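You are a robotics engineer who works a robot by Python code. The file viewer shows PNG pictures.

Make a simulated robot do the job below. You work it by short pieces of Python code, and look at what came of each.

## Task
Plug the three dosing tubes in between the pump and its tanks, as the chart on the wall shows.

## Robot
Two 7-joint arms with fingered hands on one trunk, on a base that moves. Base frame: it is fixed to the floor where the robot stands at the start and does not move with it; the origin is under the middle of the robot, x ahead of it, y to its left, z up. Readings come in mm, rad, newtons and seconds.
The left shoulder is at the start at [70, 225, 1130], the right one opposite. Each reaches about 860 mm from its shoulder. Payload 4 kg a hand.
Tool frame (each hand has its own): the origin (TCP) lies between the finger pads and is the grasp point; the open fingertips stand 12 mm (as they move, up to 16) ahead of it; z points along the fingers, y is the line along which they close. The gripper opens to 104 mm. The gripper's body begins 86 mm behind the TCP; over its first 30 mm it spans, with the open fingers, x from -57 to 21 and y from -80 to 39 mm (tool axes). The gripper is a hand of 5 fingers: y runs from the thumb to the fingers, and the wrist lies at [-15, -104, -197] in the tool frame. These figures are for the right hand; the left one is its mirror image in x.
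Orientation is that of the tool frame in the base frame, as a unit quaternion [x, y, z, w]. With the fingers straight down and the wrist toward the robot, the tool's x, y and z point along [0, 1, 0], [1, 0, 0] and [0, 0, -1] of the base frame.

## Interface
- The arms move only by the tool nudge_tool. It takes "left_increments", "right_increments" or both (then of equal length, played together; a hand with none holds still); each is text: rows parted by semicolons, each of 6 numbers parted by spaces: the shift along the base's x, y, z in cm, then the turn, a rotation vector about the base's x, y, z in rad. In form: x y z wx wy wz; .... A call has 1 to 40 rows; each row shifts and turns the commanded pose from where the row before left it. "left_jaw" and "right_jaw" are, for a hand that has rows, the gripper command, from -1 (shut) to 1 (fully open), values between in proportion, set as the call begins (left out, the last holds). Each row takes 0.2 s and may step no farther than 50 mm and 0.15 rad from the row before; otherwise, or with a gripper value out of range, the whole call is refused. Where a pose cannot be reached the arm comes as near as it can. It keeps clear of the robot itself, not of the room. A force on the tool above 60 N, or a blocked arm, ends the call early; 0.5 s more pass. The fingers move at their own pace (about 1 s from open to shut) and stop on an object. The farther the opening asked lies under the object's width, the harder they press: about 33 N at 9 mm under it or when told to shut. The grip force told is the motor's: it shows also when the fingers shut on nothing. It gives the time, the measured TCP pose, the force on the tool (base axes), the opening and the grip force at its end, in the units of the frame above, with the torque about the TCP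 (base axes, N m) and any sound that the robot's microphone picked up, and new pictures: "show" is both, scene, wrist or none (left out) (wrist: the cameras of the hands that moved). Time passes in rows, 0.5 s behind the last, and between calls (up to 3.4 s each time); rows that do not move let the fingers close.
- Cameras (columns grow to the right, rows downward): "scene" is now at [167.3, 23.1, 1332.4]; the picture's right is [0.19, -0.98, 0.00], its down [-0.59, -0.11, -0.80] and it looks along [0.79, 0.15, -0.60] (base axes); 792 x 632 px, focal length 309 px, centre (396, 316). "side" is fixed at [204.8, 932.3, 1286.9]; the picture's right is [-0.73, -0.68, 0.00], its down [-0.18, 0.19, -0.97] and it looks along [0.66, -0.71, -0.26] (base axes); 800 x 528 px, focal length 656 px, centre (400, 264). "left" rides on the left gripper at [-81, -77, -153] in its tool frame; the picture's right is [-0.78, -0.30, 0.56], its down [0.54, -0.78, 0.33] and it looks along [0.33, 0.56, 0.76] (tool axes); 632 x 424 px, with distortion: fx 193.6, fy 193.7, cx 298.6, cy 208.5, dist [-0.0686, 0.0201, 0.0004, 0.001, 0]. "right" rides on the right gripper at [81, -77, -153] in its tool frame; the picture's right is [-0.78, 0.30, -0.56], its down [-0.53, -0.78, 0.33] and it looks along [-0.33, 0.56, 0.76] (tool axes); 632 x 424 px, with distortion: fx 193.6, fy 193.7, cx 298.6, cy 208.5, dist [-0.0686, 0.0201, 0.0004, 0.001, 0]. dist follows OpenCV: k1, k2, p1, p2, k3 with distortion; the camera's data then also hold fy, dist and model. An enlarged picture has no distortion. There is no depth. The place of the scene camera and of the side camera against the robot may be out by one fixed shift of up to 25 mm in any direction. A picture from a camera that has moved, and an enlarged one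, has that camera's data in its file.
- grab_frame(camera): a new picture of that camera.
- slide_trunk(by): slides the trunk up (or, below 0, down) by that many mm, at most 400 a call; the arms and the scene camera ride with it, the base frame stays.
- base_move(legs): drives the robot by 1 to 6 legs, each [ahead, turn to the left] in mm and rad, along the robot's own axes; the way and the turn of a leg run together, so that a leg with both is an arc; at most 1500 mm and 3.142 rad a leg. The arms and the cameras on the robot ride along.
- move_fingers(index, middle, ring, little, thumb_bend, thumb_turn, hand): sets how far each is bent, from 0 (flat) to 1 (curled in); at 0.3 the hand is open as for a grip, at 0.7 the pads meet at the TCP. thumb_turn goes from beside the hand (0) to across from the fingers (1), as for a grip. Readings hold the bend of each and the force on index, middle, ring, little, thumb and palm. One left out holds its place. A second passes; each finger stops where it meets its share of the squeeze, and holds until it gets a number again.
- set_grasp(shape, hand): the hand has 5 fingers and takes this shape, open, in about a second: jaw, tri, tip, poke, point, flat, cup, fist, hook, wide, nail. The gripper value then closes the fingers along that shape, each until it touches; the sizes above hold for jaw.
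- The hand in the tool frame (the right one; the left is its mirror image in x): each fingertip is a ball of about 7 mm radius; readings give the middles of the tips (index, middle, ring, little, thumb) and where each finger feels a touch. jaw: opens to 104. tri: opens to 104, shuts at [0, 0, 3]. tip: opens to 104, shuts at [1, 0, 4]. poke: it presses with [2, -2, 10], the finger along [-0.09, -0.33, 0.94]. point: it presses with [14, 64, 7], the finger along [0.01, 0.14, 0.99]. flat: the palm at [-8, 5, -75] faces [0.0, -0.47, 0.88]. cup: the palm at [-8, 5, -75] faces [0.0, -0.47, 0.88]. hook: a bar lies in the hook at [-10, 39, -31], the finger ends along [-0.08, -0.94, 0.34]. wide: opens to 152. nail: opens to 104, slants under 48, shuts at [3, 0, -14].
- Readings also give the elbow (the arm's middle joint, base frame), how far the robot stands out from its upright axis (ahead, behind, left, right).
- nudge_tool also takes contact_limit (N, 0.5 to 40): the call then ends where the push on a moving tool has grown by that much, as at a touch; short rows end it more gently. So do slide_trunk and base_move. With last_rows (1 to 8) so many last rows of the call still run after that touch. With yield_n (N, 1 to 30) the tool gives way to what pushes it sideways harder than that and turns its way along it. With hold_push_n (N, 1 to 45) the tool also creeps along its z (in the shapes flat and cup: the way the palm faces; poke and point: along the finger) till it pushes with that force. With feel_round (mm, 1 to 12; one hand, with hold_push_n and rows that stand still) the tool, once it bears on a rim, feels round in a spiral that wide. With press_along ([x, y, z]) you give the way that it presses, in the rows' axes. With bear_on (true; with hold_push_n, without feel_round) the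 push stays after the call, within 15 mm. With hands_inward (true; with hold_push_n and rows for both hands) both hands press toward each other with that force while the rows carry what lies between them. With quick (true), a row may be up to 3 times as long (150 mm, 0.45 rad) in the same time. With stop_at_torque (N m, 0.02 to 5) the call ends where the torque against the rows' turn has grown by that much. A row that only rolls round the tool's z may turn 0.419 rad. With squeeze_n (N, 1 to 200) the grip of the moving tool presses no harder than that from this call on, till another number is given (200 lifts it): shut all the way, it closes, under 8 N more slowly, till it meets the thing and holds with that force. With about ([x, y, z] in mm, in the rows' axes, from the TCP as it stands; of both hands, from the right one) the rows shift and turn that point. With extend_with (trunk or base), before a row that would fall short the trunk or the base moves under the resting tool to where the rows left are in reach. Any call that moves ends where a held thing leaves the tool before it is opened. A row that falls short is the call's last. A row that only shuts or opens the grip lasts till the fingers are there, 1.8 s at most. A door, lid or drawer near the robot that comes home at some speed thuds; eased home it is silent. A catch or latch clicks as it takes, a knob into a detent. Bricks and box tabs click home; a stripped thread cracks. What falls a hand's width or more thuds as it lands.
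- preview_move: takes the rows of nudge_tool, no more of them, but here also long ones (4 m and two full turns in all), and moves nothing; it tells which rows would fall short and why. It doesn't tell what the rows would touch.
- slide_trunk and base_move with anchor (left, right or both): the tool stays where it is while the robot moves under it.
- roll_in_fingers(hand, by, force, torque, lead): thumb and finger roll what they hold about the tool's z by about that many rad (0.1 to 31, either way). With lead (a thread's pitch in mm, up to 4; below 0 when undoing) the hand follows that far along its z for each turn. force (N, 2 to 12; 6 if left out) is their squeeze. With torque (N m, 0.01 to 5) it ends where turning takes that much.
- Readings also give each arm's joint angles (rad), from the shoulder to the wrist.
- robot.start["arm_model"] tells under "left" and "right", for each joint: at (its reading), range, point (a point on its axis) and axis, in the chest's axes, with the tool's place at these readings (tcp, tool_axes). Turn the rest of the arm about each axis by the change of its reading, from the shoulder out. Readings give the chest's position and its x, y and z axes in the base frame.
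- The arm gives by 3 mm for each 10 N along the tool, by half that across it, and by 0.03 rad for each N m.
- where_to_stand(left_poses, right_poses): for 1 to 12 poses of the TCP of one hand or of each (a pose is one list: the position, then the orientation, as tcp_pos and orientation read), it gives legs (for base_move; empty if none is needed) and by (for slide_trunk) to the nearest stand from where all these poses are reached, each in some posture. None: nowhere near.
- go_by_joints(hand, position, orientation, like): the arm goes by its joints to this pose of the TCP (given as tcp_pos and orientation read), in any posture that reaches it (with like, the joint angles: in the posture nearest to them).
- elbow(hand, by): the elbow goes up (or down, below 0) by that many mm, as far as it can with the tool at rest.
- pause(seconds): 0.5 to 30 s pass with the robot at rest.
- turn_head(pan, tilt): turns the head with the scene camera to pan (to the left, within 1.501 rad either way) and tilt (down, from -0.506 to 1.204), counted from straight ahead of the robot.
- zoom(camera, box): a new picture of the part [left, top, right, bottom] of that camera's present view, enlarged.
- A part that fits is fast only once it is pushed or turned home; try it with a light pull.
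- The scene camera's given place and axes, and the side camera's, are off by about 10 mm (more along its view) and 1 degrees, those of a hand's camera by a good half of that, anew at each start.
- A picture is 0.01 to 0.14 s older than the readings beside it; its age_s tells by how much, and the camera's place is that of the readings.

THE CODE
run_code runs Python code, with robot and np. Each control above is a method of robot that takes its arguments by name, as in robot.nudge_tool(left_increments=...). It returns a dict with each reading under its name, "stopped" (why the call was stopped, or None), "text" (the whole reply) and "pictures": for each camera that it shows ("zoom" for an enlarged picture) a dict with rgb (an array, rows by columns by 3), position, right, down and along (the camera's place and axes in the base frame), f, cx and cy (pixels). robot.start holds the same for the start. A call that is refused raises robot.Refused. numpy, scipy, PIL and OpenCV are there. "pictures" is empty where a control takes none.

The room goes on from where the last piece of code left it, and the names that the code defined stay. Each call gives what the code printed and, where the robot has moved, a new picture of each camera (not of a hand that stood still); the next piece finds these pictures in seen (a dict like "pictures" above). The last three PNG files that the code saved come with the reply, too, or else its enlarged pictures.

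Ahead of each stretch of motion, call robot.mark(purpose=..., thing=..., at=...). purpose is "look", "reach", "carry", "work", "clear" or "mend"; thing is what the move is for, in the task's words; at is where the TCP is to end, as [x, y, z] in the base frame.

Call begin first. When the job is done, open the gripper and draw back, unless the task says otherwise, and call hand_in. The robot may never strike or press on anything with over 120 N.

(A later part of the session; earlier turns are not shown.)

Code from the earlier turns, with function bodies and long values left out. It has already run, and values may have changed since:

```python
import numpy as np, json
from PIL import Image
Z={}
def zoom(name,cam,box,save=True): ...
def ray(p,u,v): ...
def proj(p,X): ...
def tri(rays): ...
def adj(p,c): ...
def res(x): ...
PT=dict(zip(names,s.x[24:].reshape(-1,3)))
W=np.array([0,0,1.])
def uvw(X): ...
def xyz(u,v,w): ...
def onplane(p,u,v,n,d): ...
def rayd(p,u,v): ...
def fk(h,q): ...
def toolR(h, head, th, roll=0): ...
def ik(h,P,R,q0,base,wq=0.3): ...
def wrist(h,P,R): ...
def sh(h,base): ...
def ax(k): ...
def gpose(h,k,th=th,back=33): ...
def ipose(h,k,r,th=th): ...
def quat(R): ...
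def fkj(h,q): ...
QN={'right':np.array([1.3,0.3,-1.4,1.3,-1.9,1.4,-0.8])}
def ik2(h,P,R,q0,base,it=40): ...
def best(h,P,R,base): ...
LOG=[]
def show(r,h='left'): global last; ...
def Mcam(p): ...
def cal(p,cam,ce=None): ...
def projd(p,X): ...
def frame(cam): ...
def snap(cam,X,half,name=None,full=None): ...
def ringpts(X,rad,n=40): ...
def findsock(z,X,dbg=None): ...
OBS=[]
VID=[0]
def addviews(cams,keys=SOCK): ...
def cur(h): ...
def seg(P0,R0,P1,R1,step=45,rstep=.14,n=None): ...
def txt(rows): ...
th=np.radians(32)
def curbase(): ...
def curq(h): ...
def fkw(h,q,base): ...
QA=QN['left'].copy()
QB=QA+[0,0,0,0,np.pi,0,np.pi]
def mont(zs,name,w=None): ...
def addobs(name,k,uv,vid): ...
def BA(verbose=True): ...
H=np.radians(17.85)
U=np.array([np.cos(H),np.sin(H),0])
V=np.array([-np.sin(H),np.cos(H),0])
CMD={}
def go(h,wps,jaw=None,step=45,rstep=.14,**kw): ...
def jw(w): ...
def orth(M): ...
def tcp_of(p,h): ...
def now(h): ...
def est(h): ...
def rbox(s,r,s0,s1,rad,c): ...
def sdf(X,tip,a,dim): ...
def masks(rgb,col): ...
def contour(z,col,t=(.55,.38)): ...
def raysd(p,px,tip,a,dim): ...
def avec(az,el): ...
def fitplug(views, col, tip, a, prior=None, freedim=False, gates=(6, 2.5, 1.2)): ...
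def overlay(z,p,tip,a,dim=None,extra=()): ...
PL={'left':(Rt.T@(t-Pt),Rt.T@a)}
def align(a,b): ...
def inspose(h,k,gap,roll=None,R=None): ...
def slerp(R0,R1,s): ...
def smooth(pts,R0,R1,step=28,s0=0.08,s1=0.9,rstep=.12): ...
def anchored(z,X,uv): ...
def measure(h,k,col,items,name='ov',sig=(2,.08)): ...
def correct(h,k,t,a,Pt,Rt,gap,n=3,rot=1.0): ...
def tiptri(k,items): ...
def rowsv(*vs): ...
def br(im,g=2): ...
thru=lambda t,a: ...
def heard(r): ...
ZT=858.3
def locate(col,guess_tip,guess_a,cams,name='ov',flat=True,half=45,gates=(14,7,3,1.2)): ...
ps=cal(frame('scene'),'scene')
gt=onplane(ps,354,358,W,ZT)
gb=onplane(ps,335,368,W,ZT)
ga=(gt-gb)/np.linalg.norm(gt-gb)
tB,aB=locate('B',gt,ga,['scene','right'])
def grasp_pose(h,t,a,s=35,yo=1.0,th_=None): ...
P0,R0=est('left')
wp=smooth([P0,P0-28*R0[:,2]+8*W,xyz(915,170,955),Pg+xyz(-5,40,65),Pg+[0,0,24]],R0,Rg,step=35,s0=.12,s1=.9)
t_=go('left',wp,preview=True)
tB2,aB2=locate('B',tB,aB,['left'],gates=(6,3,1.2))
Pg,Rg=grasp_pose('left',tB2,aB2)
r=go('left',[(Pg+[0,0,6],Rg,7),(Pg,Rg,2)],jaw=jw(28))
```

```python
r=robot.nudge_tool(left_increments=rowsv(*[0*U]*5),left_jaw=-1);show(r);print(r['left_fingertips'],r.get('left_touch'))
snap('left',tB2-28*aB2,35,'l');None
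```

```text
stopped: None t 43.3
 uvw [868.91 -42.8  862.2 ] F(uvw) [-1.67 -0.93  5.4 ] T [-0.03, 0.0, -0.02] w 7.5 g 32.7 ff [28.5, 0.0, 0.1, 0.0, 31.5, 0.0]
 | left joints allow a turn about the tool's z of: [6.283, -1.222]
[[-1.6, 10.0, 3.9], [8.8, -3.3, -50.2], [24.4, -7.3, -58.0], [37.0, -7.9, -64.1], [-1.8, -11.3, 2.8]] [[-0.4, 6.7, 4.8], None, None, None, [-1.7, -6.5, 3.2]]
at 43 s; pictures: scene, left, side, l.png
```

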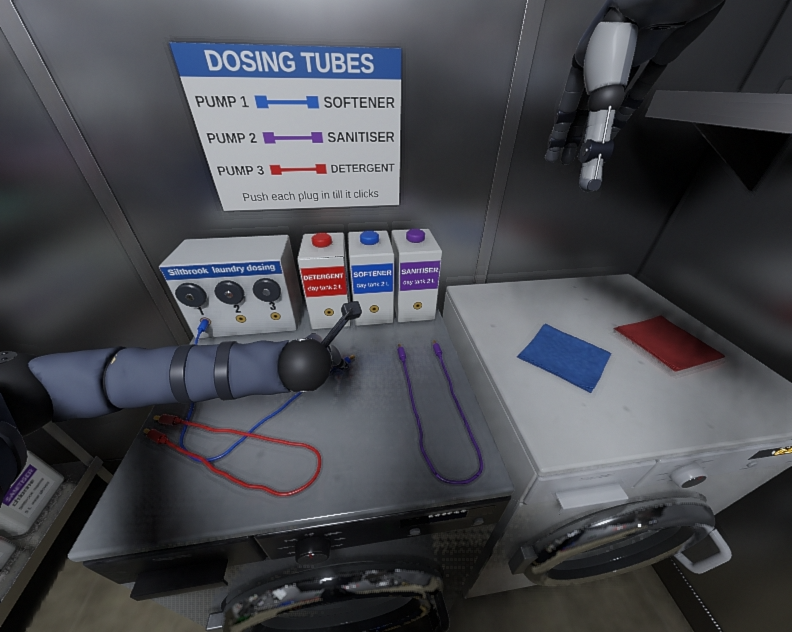

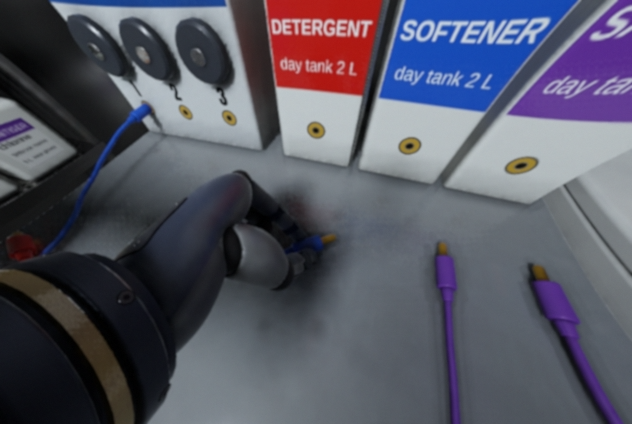

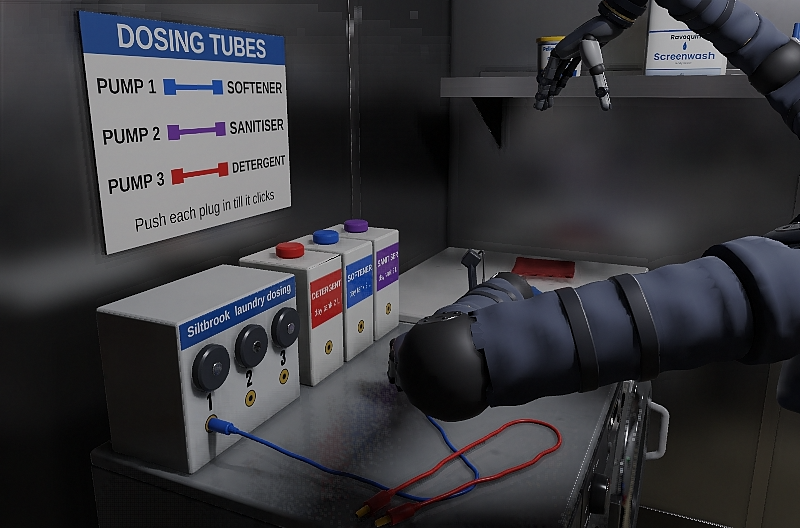

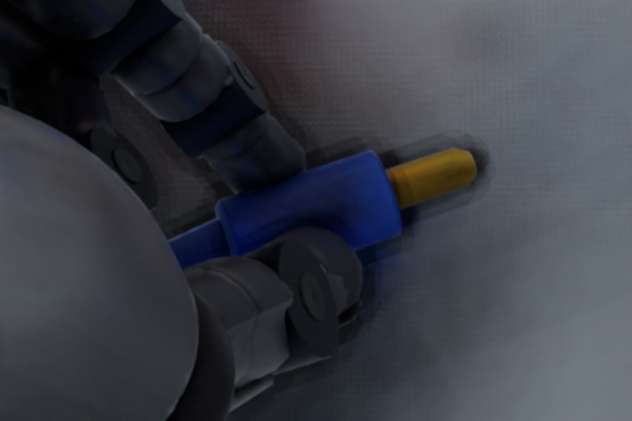

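```python
def inhand(h,col,t,a,n='l'):
    z=Z[n];p=cal(z,h);Pt,Rt=tcp_of(z,h)
    t,a,_,n=fitplug([(z,p)],col,t,a,prior=lambda t,a:[((t-30*a)[2]-ZT)/.2,a[2]/.01],gates=(4,2,1.2));PL[h]=(Rt.T@(t-Pt),Rt.T@a);print('in hand',PL[h],n)
inhand('left','B',tB2,aB2)
P0,R0=est('left');P0=P0-[0,0,2.6];P1_,R1_=inspose('left','TS',14,roll=28);print(uvw(P1_))
wp=smooth([P0,P0+[0,0,22],xyz(895,-85,912),P1_-20*U+8*V+4*W,P1_],R0,R1_,step=22,s0=.12,s1=.92)
CMD['left']=(P0,R0)
t_=go('left',wp+[(P1_+36*U,R1_)],preview=True)
if 'short' not in t_:
    robot.mark(purpose='carry',thing='blue dosing tube plug to the softener tank',at=P1_.tolist())
    r=go('left',wp+[(P1_,R1_)]);print(r.get('left_touch'),r['left_joint angles'])
CMD.clear()
X=PT['TS']-20*U
snap('left',X,36,'l');snap('scene',X,36,'s');snap('right',X,36,'r');None
```

```text
in hand (array([-29.36,   2.22,  22.81]), array([-0.85,  0.02,  0.53])) [146]
[ 949.43 -123.72  905.08]
15 rows every row is in reach
left fingertips at the last pose, as now bent (base frame): [[977.0, 192.0, 896.0], [940.0, 188.0, 939.0], [923.0, 179.0, 938.0], [911.0, 175.0, 938.0], [982.0, 174.0, 908.0]]
stopped: stopped in row 8 (left hand): the held thing left the tool; the commanded pose is now the measured one t 45.2
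 uvw [883.15 -69.03 905.5 ] F(uvw) [-0.6  0.4  1.6] T [-0.04, -0.04, 0.01] w 0.0 g 11.3 ff [0.1, 0.0, 0.0, 0.0, 0.0, 0.0]
 | left joints allow a turn about the tool's z of: [6.283, -0.698]
 | stopped in row 8 (left hand): the held thing left the tool; the commanded pose is now the measured one
 err [-66.27  54.68   0.42] [ 18.32  -2.76 -32.98] tips [-0.9, 5.8, 4.9] [0.2, -7.4, 3.3]
None [1.29, 0.668, -1.398, 1.869, 0.627, -1.695, 2.644]
at 45 s; pictures: scene, left, side, l.png, s.png, r.png
```

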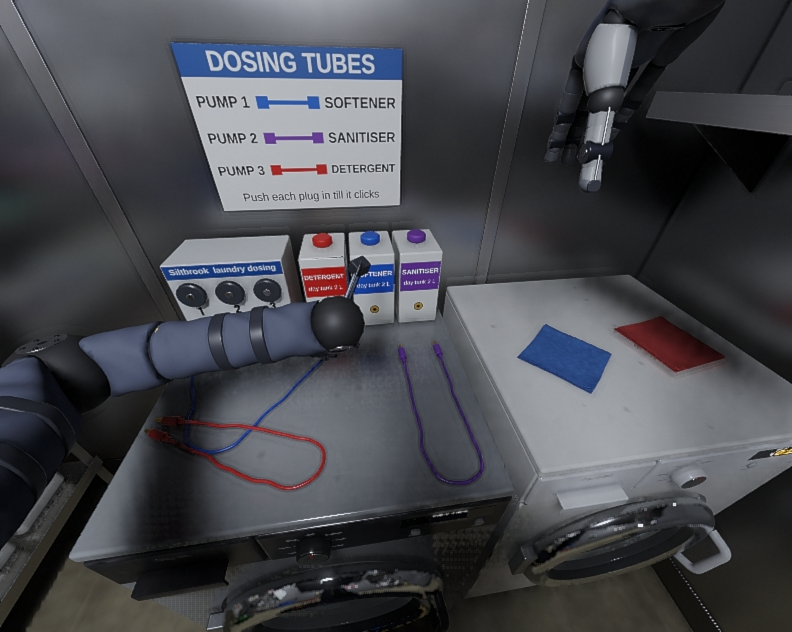

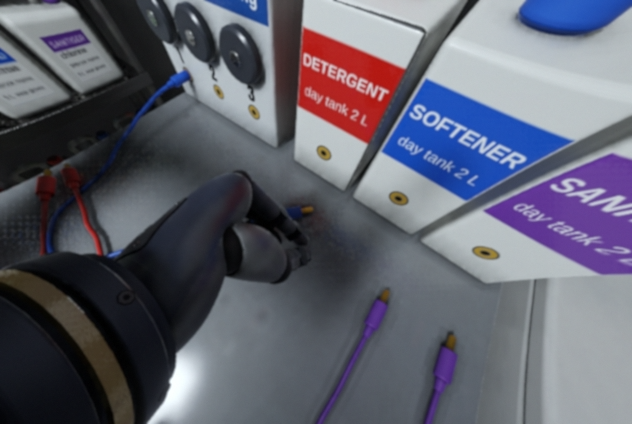

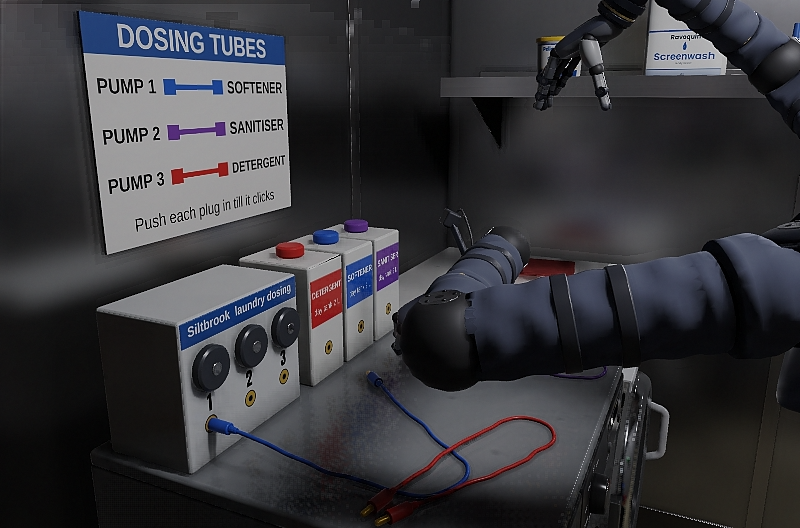

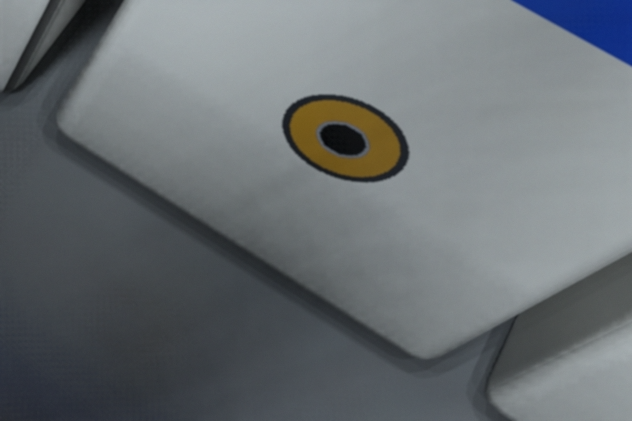

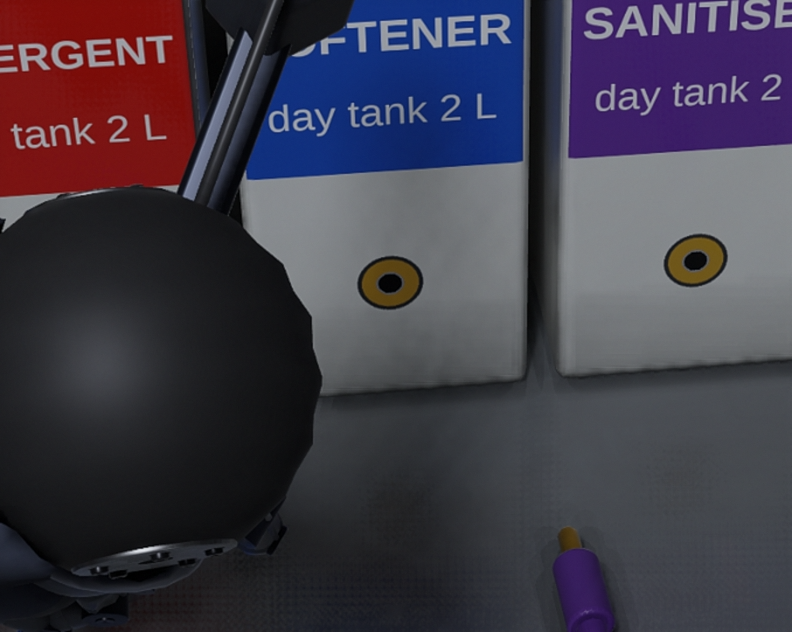

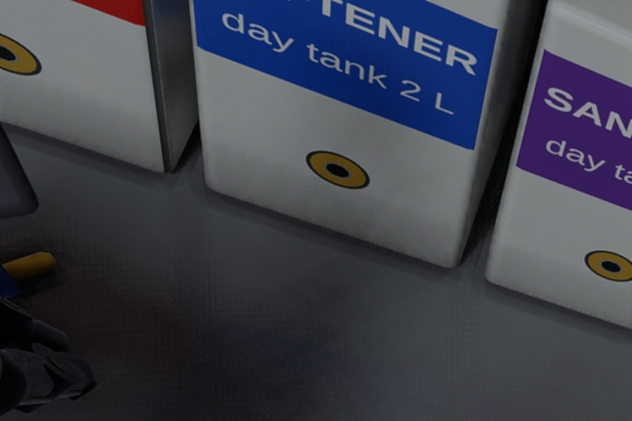

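```python
pl=cal(frame('left'),'left');pdd=cal(frame('side'),'side')
o,d=rayd(pl,314,209);gt=o+d*(ZT-o[2])/d[2];gb=onplane(pdd,383,387,W,ZT);ga=(gt-gb)/np.linalg.norm(gt-gb);print(uvw(gt),uvw(gb),uvw(ga))
tB,aB=locate('B',gt,ga,['left','right','side'])
```

```text
[947.   -46.69 858.3 ] [900.85  -9.02 858.3 ] [ 0.77 -0.63  0.  ]
[113, 10, 82] tip [945.55 -45.17 858.34] heading rel U -39.083173863699656 pitch -0.13833180439088238
at 45 s; pictures: none, as the robot has not moved
```

View /workdir/runs/start0/ov.png

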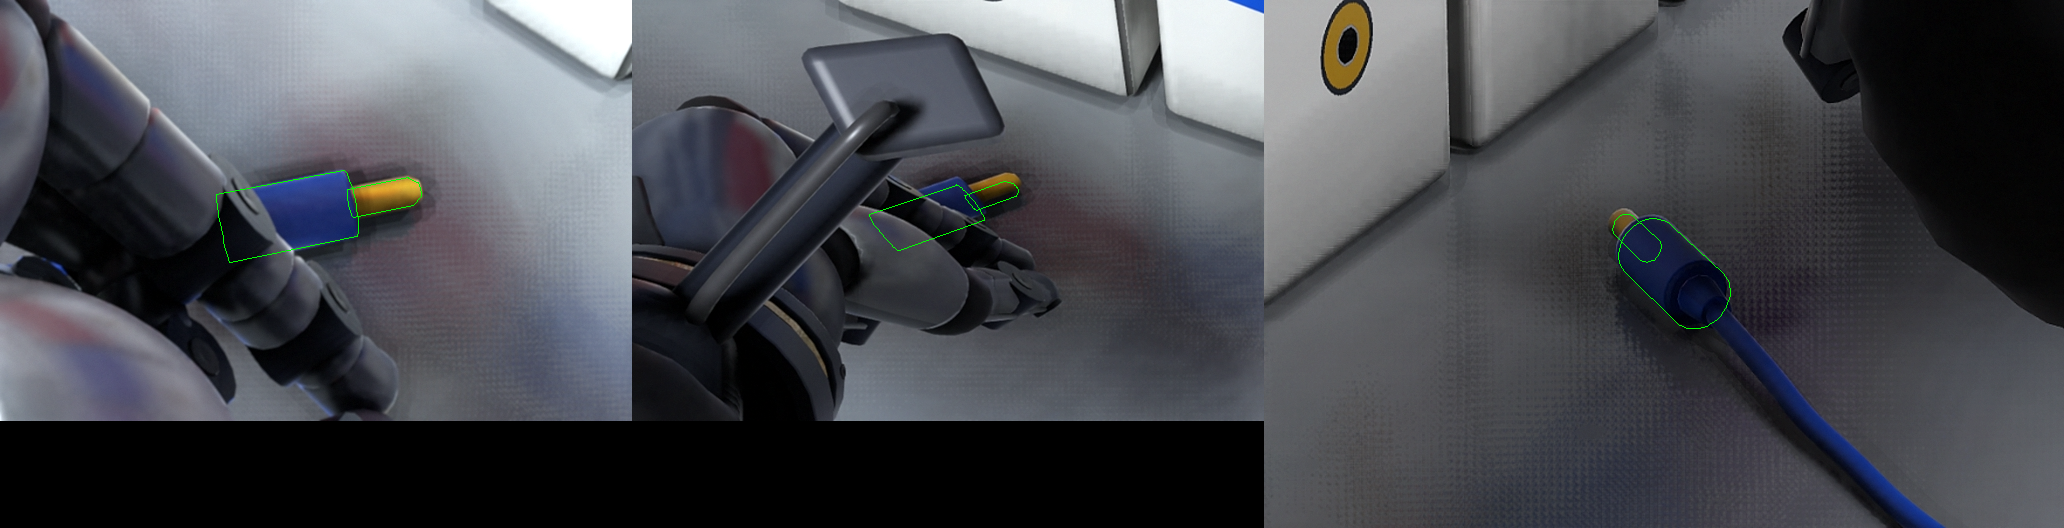

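```python
Pg,Rg=grasp_pose('left',tB,aB,s=34,yo=1.5);Pg[2]=860.8;print(uvw(Pg))
P0,R0=est('left');CMD['left']=(P0,R0)
wp=smooth([P0,(P0+Pg)/2+[0,0,18],Pg+[0,0,24],Pg+[0,0,8]],R0,Rg,step=15,s0=0,s1=.7)+[(Pg,Rg,2.5)]
robot.mark(purpose='mend',thing='second blue dosing tube plug',at=Pg.tolist())
r=go('left',wp,jaw=jw(29));CMD.clear();print(r.get('left_touch'))
snap('left',tB-28*aB,35,'l');None
```

```text
[916.77 -23.73 860.8 ]
stopped: None t 47.9
 uvw [916.87 -23.37 860.8 ] F(uvw) [-0.18 -0.57  5.  ] T [0.01, 0.01, 0.01] w 31.4 g 0.7 ff [2.7, 0.1, 0.1, 0.1, 2.1, 0.0]
 | left joints allow a turn about the tool's z of: [6.283, -1.047]
 err [0.1  0.36 0.  ] [-0.1  -0.21  0.13] tips [0.1, 21.4, 3.3] [-2.0, -23.2, 2.7]
[[4.3, 22.0, 11.3], None, None, None, [3.6, -24.7, 10.7]]
at 48 s; pictures: scene, left, side, l.png
```

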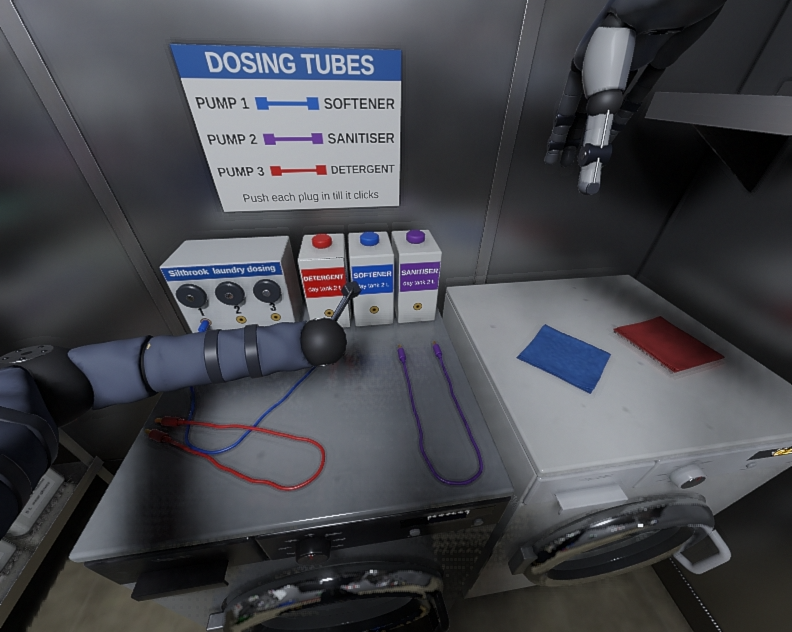

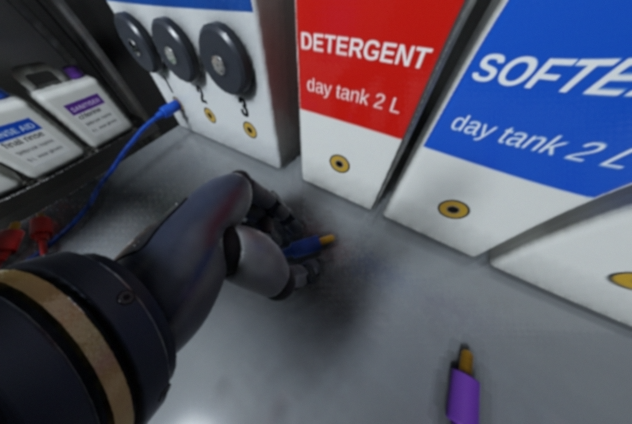

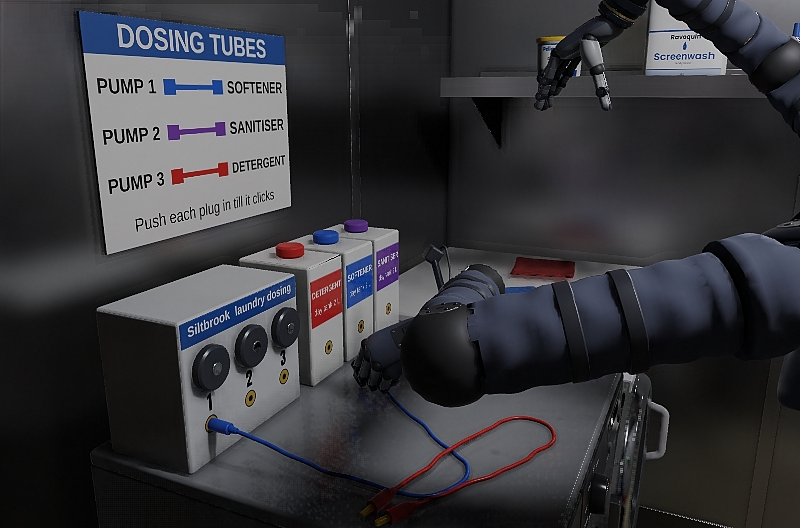

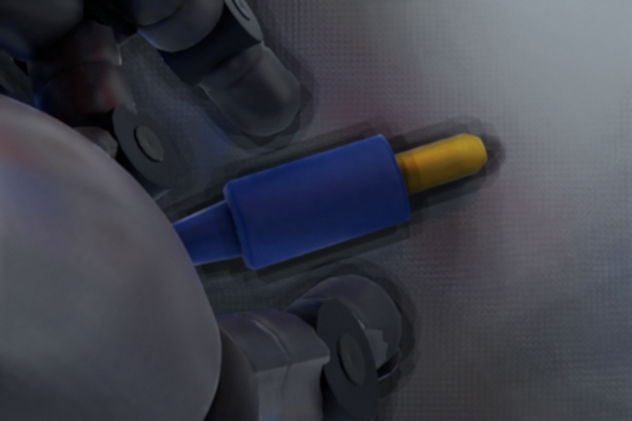

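```python
def close(h,n,maxwait=4):
    r=robot.nudge_tool(**{h+'_increments':rowsv(*[0*U]*5),h+'_jaw':-1},squeeze_n=n);show(r,h)
    for i in range(maxwait):
        f=r[h+'_finger forces']
        if min(f[0],f[4])>.6*min(n,28):break
        r=robot.pause(seconds=.5);show(r,h)
    print(r[h+'_fingertips'][0],r[h+'_fingertips'][4],r.get(h+'_touch'));return r
r=close('left',9)
snap('left',tB-28*aB,35,'l');inhand('left','B',tB,aB)
f=r['left_finger forces'];assert 5<f[0]<13 and r['left_grip_width']>8
P0,R0=est('left');P0=P0-[0,0,1.5];P1_,R1_=inspose('left','TS',14,roll=28);print(uvw(P1_))
wp=smooth([P0,P0+[0,0,22],xyz(922,-75,912),P1_-12*U+12*V+4*W,P1_],R0,R1_,step=20,s0=.12,s1=.92)
CMD['left']=(P0,R0)
t_=go('left',wp+[(P1_+36*U,R1_)],preview=True)
if 'short' not in t_:
    robot.mark(purpose='carry',thing='blue dosing tube plug to the softener tank',at=P1_.tolist())
    r=go('left',wp+[(P1_,R1_)]);print(r.get('left_touch'),r['left_joint angles'])
CMD.clear()
X=PT['TS']-20*U
snap('left',X,36,'l');snap('scene',X,36,'s');snap('right',X,36,'r');None
```

```text
stopped: None t 49.7
 uvw [916.65 -23.4  860.5 ] F(uvw) [-1.07 -0.07  4.8 ] T [0.0, 0.02, -0.01] w 15.8 g 8.7 ff [5.9, 0.0, 0.0, 0.1, 7.7, 0.0]
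 | left joints allow a turn about the tool's z of: [6.283, -1.047]
[-1.3, 11.5, 3.5] [-1.8, -11.5, 1.6] [[-0.2, 8.3, 3.9], None, None, None, [-0.6, -7.5, 4.5]]
in hand (array([-28.34,   3.3 ,  22.48]), array([-0.85,  0.  ,  0.53])) [183]
[ 950.52 -125.23  906.34]
13 rows every row is in reach
left fingertips at the last pose, as now bent (base frame): [[975.0, 193.0, 897.0], [933.0, 190.0, 945.0], [918.0, 181.0, 944.0], [906.0, 176.0, 942.0], [982.0, 174.0, 910.0]]
stopped: stopped in row 13 (left hand): the held thing left the tool; the commanded pose is now the measured one t 52.5
 uvw [ 941.06 -118.57  908.  ] F(uvw) [-0.53 -0.35  0.  ] T [-0.03, 0.0, 0.02] w 2.1 g 0.1 ff [0.0, 0.0, 0.0, 0.0, 0.0, 0.1]
 | left joints allow a turn about the tool's z of: [6.283, -0.524]
 | stopped in row 13 (left hand): the held thing left the tool; the commanded pose is now the measured one
 err [-9.47  6.66  1.66] [-0.19  0.08 -0.45] tips [-1.1, 9.6, 4.0] [-0.3, -8.2, 2.9]
None [1.276, 0.353, -1.197, 1.339, 0.735, -1.792, 2.998]
at 52 s; pictures: scene, left, side, l.png, s.png, r.png
```

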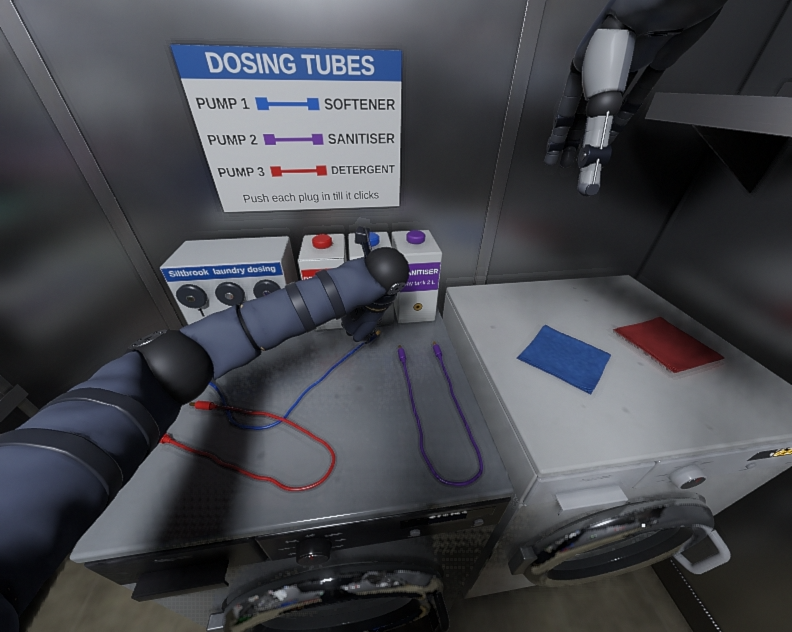

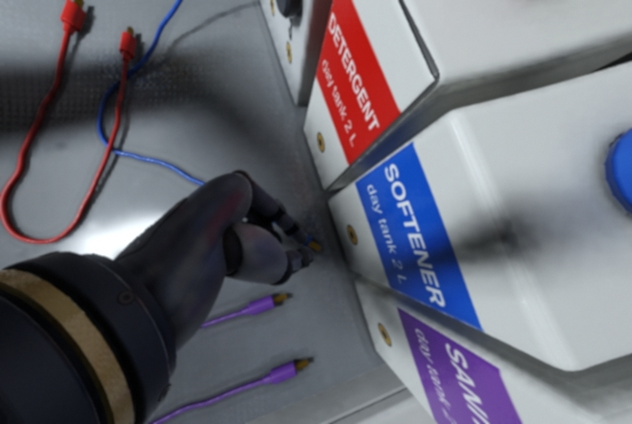

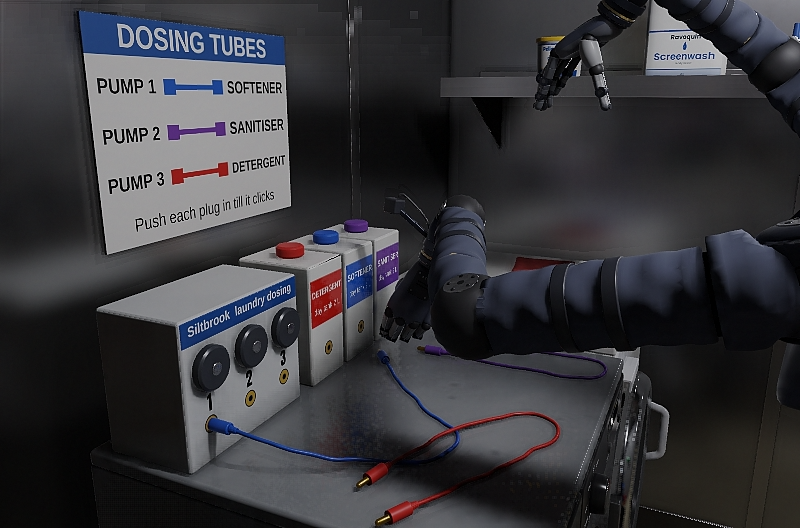

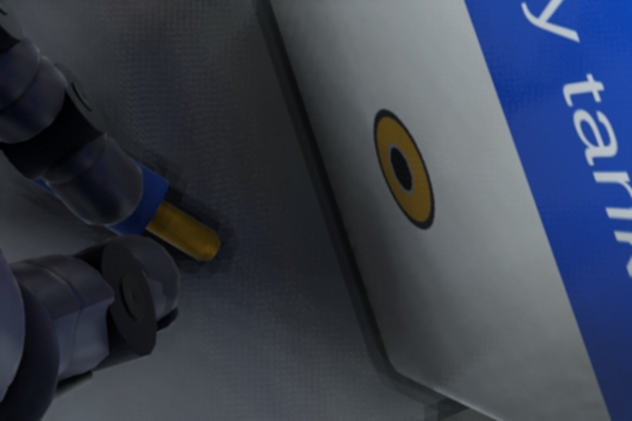

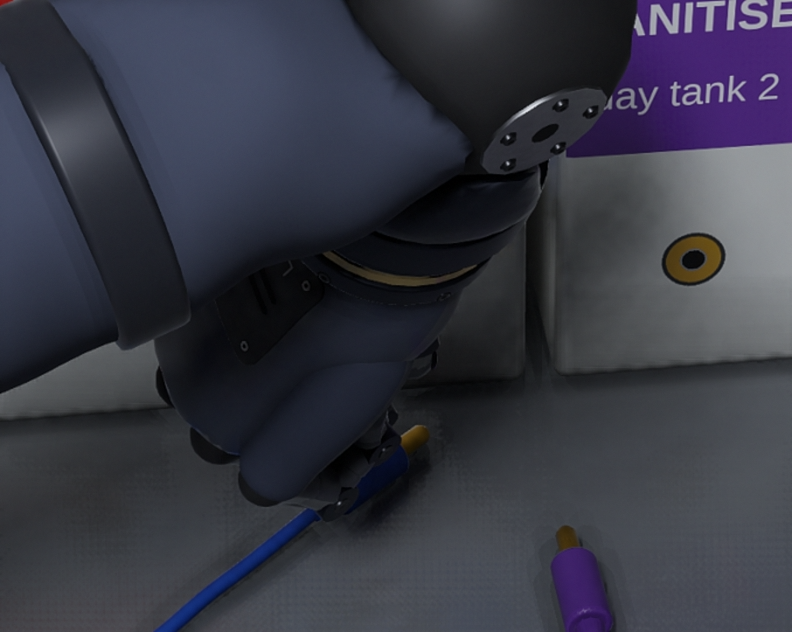

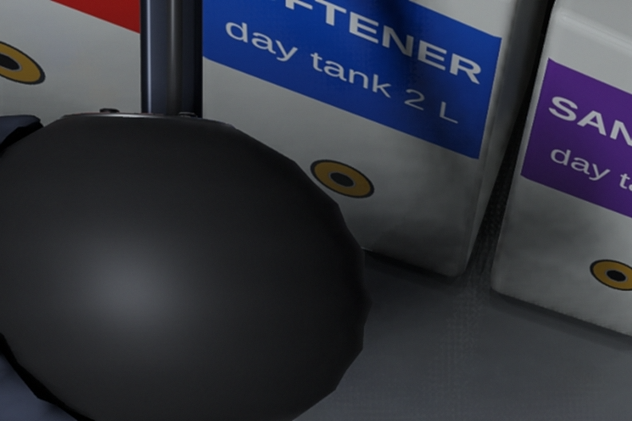

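```python
for x in LOG:
    if 'left_grip_width' in x and x['left_grip_width']<26:print(x['time'],x['left_grip_width'],x['left_grasp_force'],x['left_bend'][0],x['left_bend'][4],x['left_finger forces'][0],x['left_finger forces'][4],x['left_fingertips'][0],x['left_fingertips'][4],x.get('left_touch'))
z=Z['l'];p=cal(z,'left');gt=onplane(p,215,252,W,ZT);gb=onplane(p,140,205,W,ZT);ga=(gt-gb)/np.linalg.norm(gt-gb);print(uvw(gt),uvw(ga))
tB,aB=locate('B',gt,ga,['left','scene','side'],gates=(8,4,2,1.2))
```

```text
13.4 24.9 0.0 0.59 0.6 0.1 0.3 [0.2, 20.6, 3.6] [-1.5, -21.3, 3.7] None
14.4 7.7 10.6 0.68 0.66 17.3 17.4 [-1.8, 9.0, 4.2] [0.5, -13.6, 3.6] [[-0.7, 5.7, 5.4], None, None, None, [-0.1, -9.3, 4.2]]
18.1 9.6 11.3 0.67 0.65 10.4 10.3 [-1.0, 10.5, 4.3] [-0.7, -14.5, 2.2] [[-1.3, 5.1, 4.9], None, None, None, [0.1, -9.3, 4.5]]
19.3 9.3 11.1 0.67 0.65 9.9 9.8 [-0.7, 9.1, 4.6] [-0.9, -14.2, 3.4] [[-0.7, 4.7, 4.5], None, None, None, [-1.2, -8.8, 3.8]]
23.2 4.6 24.7 0.71 0.67 17.8 19.3 [-2.0, 5.2, 3.3] [2.0, -6.4, 1.7] [[2.2, 3.3, 9.6], None, None, None, [6.6, -5.8, 7.0]]
29.1 6.4 33.1 0.69 0.63 30.0 30.0 [-0.5, 8.2, 3.5] [1.2, -13.9, 1.5] [[-1.1, 4.6, 4.0], None, None, None, [-0.3, -9.9, 3.7]]
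30.0 6.2 32.8 0.68 0.64 29.9 29.2 [-1.1, 9.9, 4.5] [1.2, -13.9, 1.5] [[-1.5, 5.2, 3.8], None, None, None, [0.5, -9.9, 2.4]]
30.5 6.2 33.7 0.68 0.64 29.9 29.0 [-1.1, 9.9, 4.5] [0.5, -12.7, 2.1] [[-0.7, 6.0, 3.9], None, None, None, [1.4, -9.3, 1.2]]
30.9 6.2 33.2 0.67 0.64 29.4 28.9 [-1.1, 9.9, 4.5] [2.1, -12.6, 2.3] [[-1.3, 6.6, 4.4], None, None, None, [1.8, -8.9, 2.3]]
31.4 6.4 33.1 0.67 0.64 28.8 28.9 [-1.1, 9.9, 4.5] [2.6, -13.2, 1.5] [[-0.7, 5.7, 3.7], None, None, None, [1.9, -7.5, 1.9]]
32.2 7.1 32.3 0.67 0.64 28.5 29.6 [-0.9, 9.7, 4.2] [2.4, -12.7, 0.6] [[-0.6, 5.7, 3.7], None, None, None, [0.9, -7.7, 2.1]]
32.9 7.2 33.0 0.67 0.64 29.0 30.2 [-0.9, 9.7, 4.2] [1.2, -12.1, 1.0] [[-0.7, 5.9, 4.4], None, None, None, [1.8, -7.5, 1.8]]
34.1 7.0 32.9 0.68 0.64 28.9 31.2 [-0.8, 8.9, 4.3] [-0.2, -13.0, 1.4] [[-0.6, 5.9, 4.4], None, None, None, [-1.3, -8.7, 1.3]]
34.8 7.0 33.3 0.68 0.64 28.1 30.7 [-0.8, 8.9, 4.3] [-1.9, -12.8, 1.5] [[-1.3, 6.2, 4.3], None, None, None, [-2.0, -8.9, 1.6]]
43.3 7.5 32.7 0.67 0.66 28.5 31.5 [-1.6, 10.0, 3.9] [-1.8, -11.3, 2.8] [[-0.4, 6.7, 4.8], None, None, None, [-1.7, -6.5, 3.2]]
45.2 0.0 11.3 0.68 0.7 0.1 0.0 [-0.9, 5.8, 4.9] [0.2, -7.4, 3.3] None
49.7 15.8 8.7 0.67 0.65 5.9 7.7 [-1.3, 11.5, 3.5] [-1.8, -11.5, 1.6] [[-0.2, 8.3, 3.9], None, None, None, [-0.6, -7.5, 4.5]]
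52.5 2.1 0.1 0.68 0.7 0.0 0.0 [-1.1, 9.6, 4.0] [-0.3, -8.2, 2.9] None
[ 969.22 -132.18  858.3 ] [ 0.66 -0.76  0.  ]
[74, 44, 61] tip [ 968.9  -131.9   858.79] heading rel U -50.53555747629531 pitch -0.193998379567839
at 52 s; pictures: none, as the robot has not moved
```

```python
def nailposes(h,t,a,k,th_,roll,pz=-11,s=33):
    px=-3 if h=='left' else 3
    R=toolR(h,np.arctan2(a[1],a[0]),th_);G=t-s*a;G[2]=ZT
    R2=toolR(h,H,th_,np.radians(roll))
    return (G-R@[px,0,pz],R),(PT[k]-(s-15-6)*U-R2@[px,0,pz],R2)
QRB=QN['right'].copy();QRB[4]+=np.pi;QRB[5]*=-1;QRB[6]+=np.pi
b0=curbase();print(b0,uvw(np.array([b0[0],b0[1],0])),np.degrees(b0[2]-H))
for th_ in(22,27,32):
  for dz in(0,70):
    b=list(b0);b[3]+=dz
    g,i_=nailposes('left',tB,aB,'TS',np.radians(th_),25)
    o=[ik2('left',*g,QB,b),ik2('left',*i_,QB,b),ik2('left',*i_,QA,b)]
    b[2]=H+np.radians(24);g,i_=nailposes('right',tB,aB,'TS',np.radians(th_),25)
    o+=[ik2('right',*g,QN['right'],b),ik2('right',*i_,QN['right'],b)]
    print(th_,dz,[round(x[1],2) for x in o],o[1][0])
```

```text
[246.6, 43.7, np.float64(-0.019701391394652185), 1132.4] [248.12 -33.99   0.  ] -18.978806577448932
22 0 [np.float64(0.59), np.float64(0.27), np.float64(0.42), np.float64(0.09), np.float64(0.52)] [ 1.45  0.2  -1.42  0.85  1.01 -1.6   2.73]
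22 70 [np.float64(0.66), np.float64(0.29), np.float64(0.34), np.float64(-0.01), np.float64(0.62)] [ 1.3   0.16 -1.33  0.78  0.85 -1.52  2.71]
27 0 [np.float64(0.61), np.float64(0.22), np.float64(0.5), np.float64(0.09), np.float64(0.53)] [ 1.35  0.21 -1.24  0.93  0.77 -1.66  2.78]
27 70 [np.float64(0.69), np.float64(0.25), np.float64(0.42), np.float64(-0.31), np.float64(0.64)] [ 1.2   0.16 -1.13  0.86  0.6  -1.58  2.75]
32 0 [np.float64(0.58), np.float64(0.23), np.float64(0.54), np.float64(0.09), np.float64(0.54)] [ 1.22  0.17 -1.02  1.    0.49 -1.73  2.78]
32 70 [np.float64(0.65), np.float64(0.26), np.float64(0.48), np.float64(-0.25), np.float64(0.64)] [ 1.08  0.12 -0.91  0.92  0.31 -1.62  2.74]
at 52 s; pictures: none, as the robot has not moved
```

```python
thn=np.radians(25)
(Pg,Rg),_=nailposes('left',tB,aB,'TS',thn,25)
robot.mark(purpose='mend',thing='second blue dosing tube plug',at=Pg.tolist())
r=robot.set_grasp(shape='nail',hand='left');show(r);print(r['left_fingertips'],r['left_bend'])
P0,R0=est('left');CMD['left']=(P0,R0);Ph=Pg+[0,0,42]-8*U
wp=smooth([P0,(P0+Ph)/2+[0,0,3]-8*U,Ph],R0,Rg,step=15,s0=0,s1=1)
r=go('left',wp+[(Ph,Rg)],jaw=jw(28));CMD.clear();print(r['left_fingertips'],r['left_bend'])
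Pt,Rt=now('left');X=Pt+Rt@[5,0,-20]
snap('left',X,45,'l');snap('side',X,45,'d');snap('right',X,45,'r');None
```

```text
stopped: None t 53.4
 uvw [ 941.44 -118.69  907.5 ] F(uvw) [ 0.35 -0.53 -0.1 ] T [-0.03, 0.01, -0.03] w 95.4 g 0.1 ff [0.1, 0.0, 0.1, 0.0, 0.1, 0.0]
[[0.8, 53.8, 3.5], [9.8, -3.5, -47.5], [24.9, -6.8, -56.8], [37.2, -7.8, -61.9], [-0.1, -56.5, 1.5]] [0.33, 0.93, 0.95, 0.96, 0.33, 1.0]
stopped: None t 56.9
 uvw [ 941.28 -106.45  888.9 ] F(uvw) [-1.21  0.49 -1.1 ] T [0.0, 0.02, 0.01] w 27.8 g 0.0 ff [0.0, 0.0, 0.0, 0.0, 0.0, 0.0]
 | left joints allow a turn about the tool's z of: [6.283, -1.571]
 err [ 0.13  1.46 -0.16] [0.01 0.22 0.21] tips [-1.5, 21.2, -14.7] [-2.5, -21.2, -15.0]
[[-1.5, 21.2, -14.7], [9.8, -3.5, -47.5], [25.0, -6.4, -55.0], [36.5, -9.0, -61.8], [-2.5, -21.2, -15.0]] [0.71, 0.93, 0.95, 0.96, 0.5, 1.0]
at 57 s; pictures: scene, left, side, l.png, d.png, r.png
```

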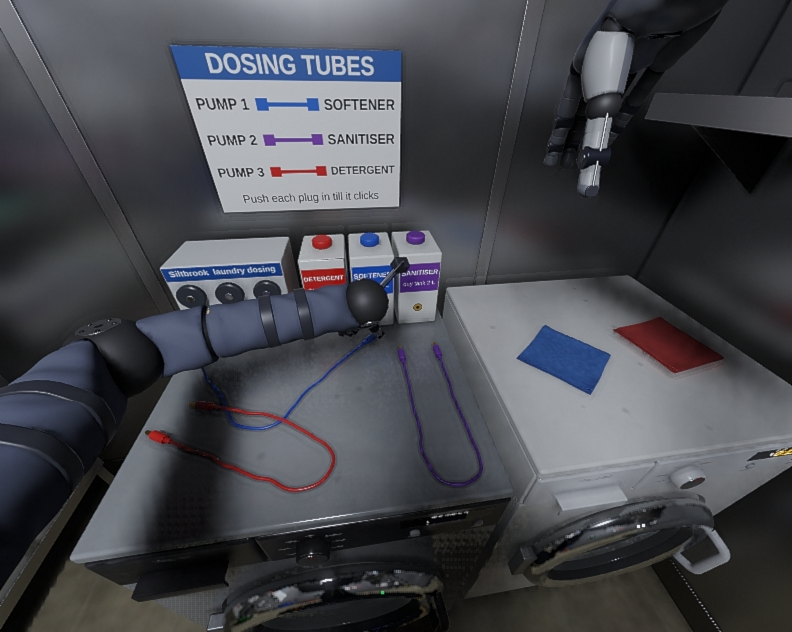

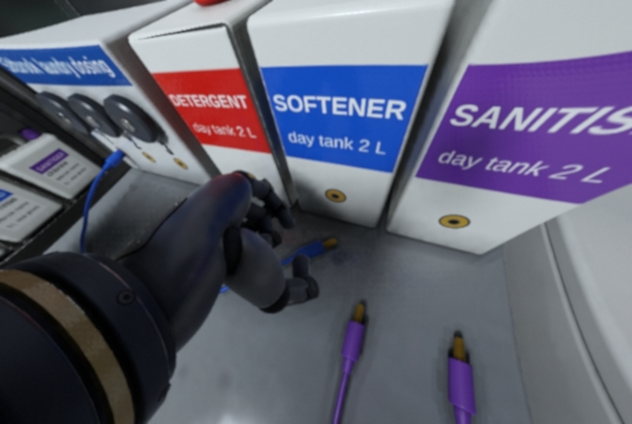

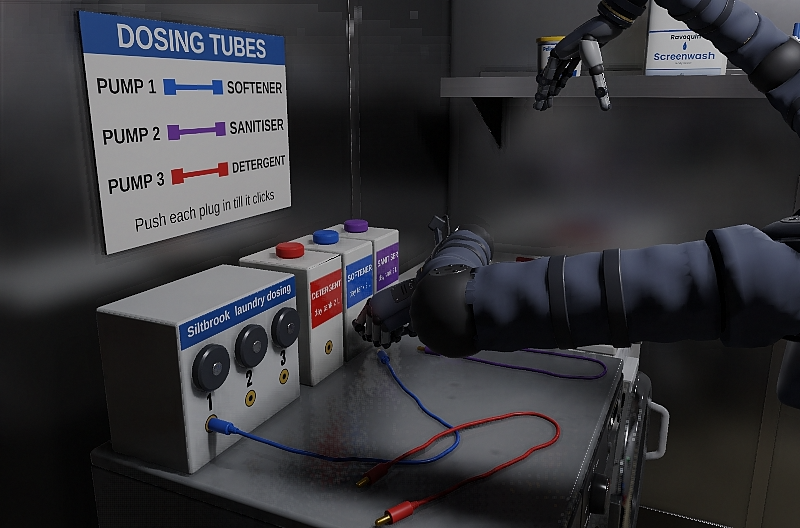

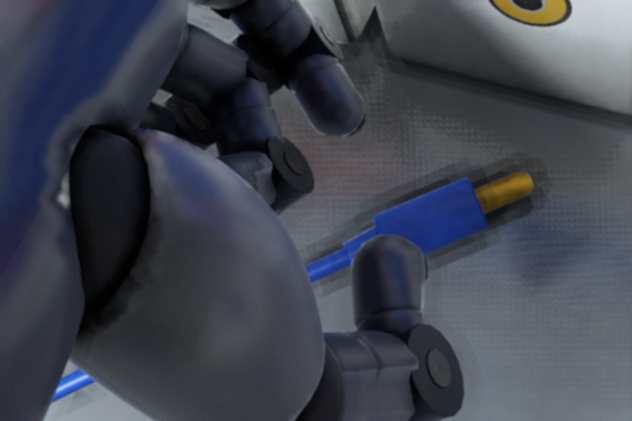

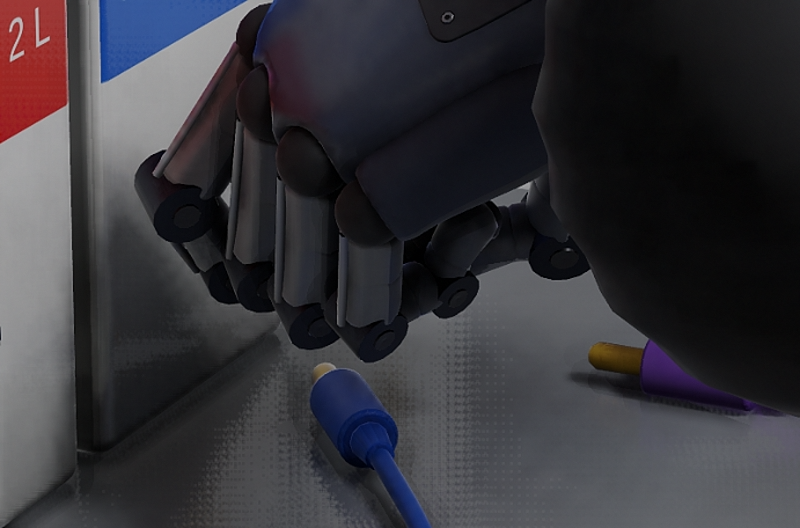

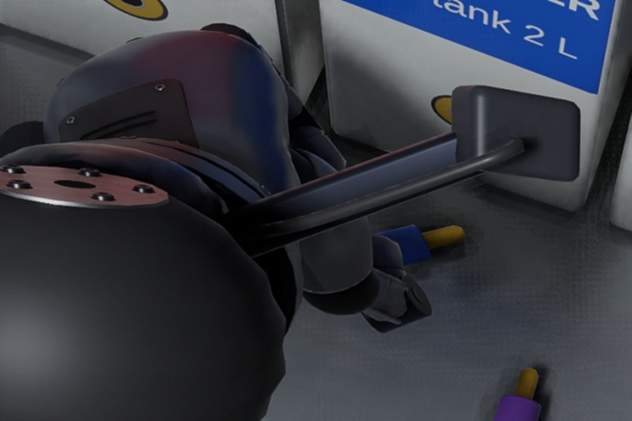

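```python
z=Z['d'];p=cal(z,'side')
def inx(p,uv,x):
    o,d=ray(p,*uv);o=Rt.T@(o-Pt);d=Rt.T@d;return o+d*(x-o[0])/d[0]
KN={}
for n,uv,x in[('idxPIP',(186,217),3),('midPIP',(260,292),18),('ringPIP',(315,328),34),('litPIP',(385,340),50),('litDIP',(460,298),46),('thIP',(565,260),8),('ringlow',(308,349),34),('litlow',(368,361),48)]:
    KN[n]=inx(p,uv,x);print(n,KN[n],'z',(Pt+Rt@KN[n])[2].round(1))
print('balls z',[(Pt+Rt@np.array(last['left_fingertips'][i]))[2] for i in(0,4)],'px/mm',p['f']/((Pt-p['position'])@p['along']))
pl=cal(Z['l'],'left')
for n,uv,x in[('thIP',(438,367),-11),('midDIP',(292,162),2),('thtip',(388,268),-2.5),('idxtip',(333,105),-1.5)]:print(n,inx(pl,uv,x))
Image.fromarray(br(Z['d']['rgb'][120:400,110:620],2.6)).resize((1530,840),Image.LANCZOS).save('c.png')
```

```text
idxPIP [  3.    51.42 -39.35] z 924.2
midPIP [ 18.    36.28 -28.26] z 907.8
ringPIP [ 34.    26.99 -31.68] z 904.3
litPIP [ 50.    15.26 -42.68] z 907.6
litDIP [ 46.    -2.11 -49.6 ] z 915.5
thIP [  8.   -39.47 -19.06] z 903.6
ringlow [ 34.    28.07 -25.04] z 898.2
litlow [ 48.    17.96 -34.28] z 900.8
balls z [np.float64(903.6711020995051), np.float64(904.326671062014)] px/mm 4.223084356195023
thIP [-11.   -41.41 -22.44]
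midDIP [  2.     6.97 -30.38]
thtip [ -2.5  -17.   -12.85]
idxtip [ -1.5   26.05 -11.63]
at 57 s; pictures: c.png
```

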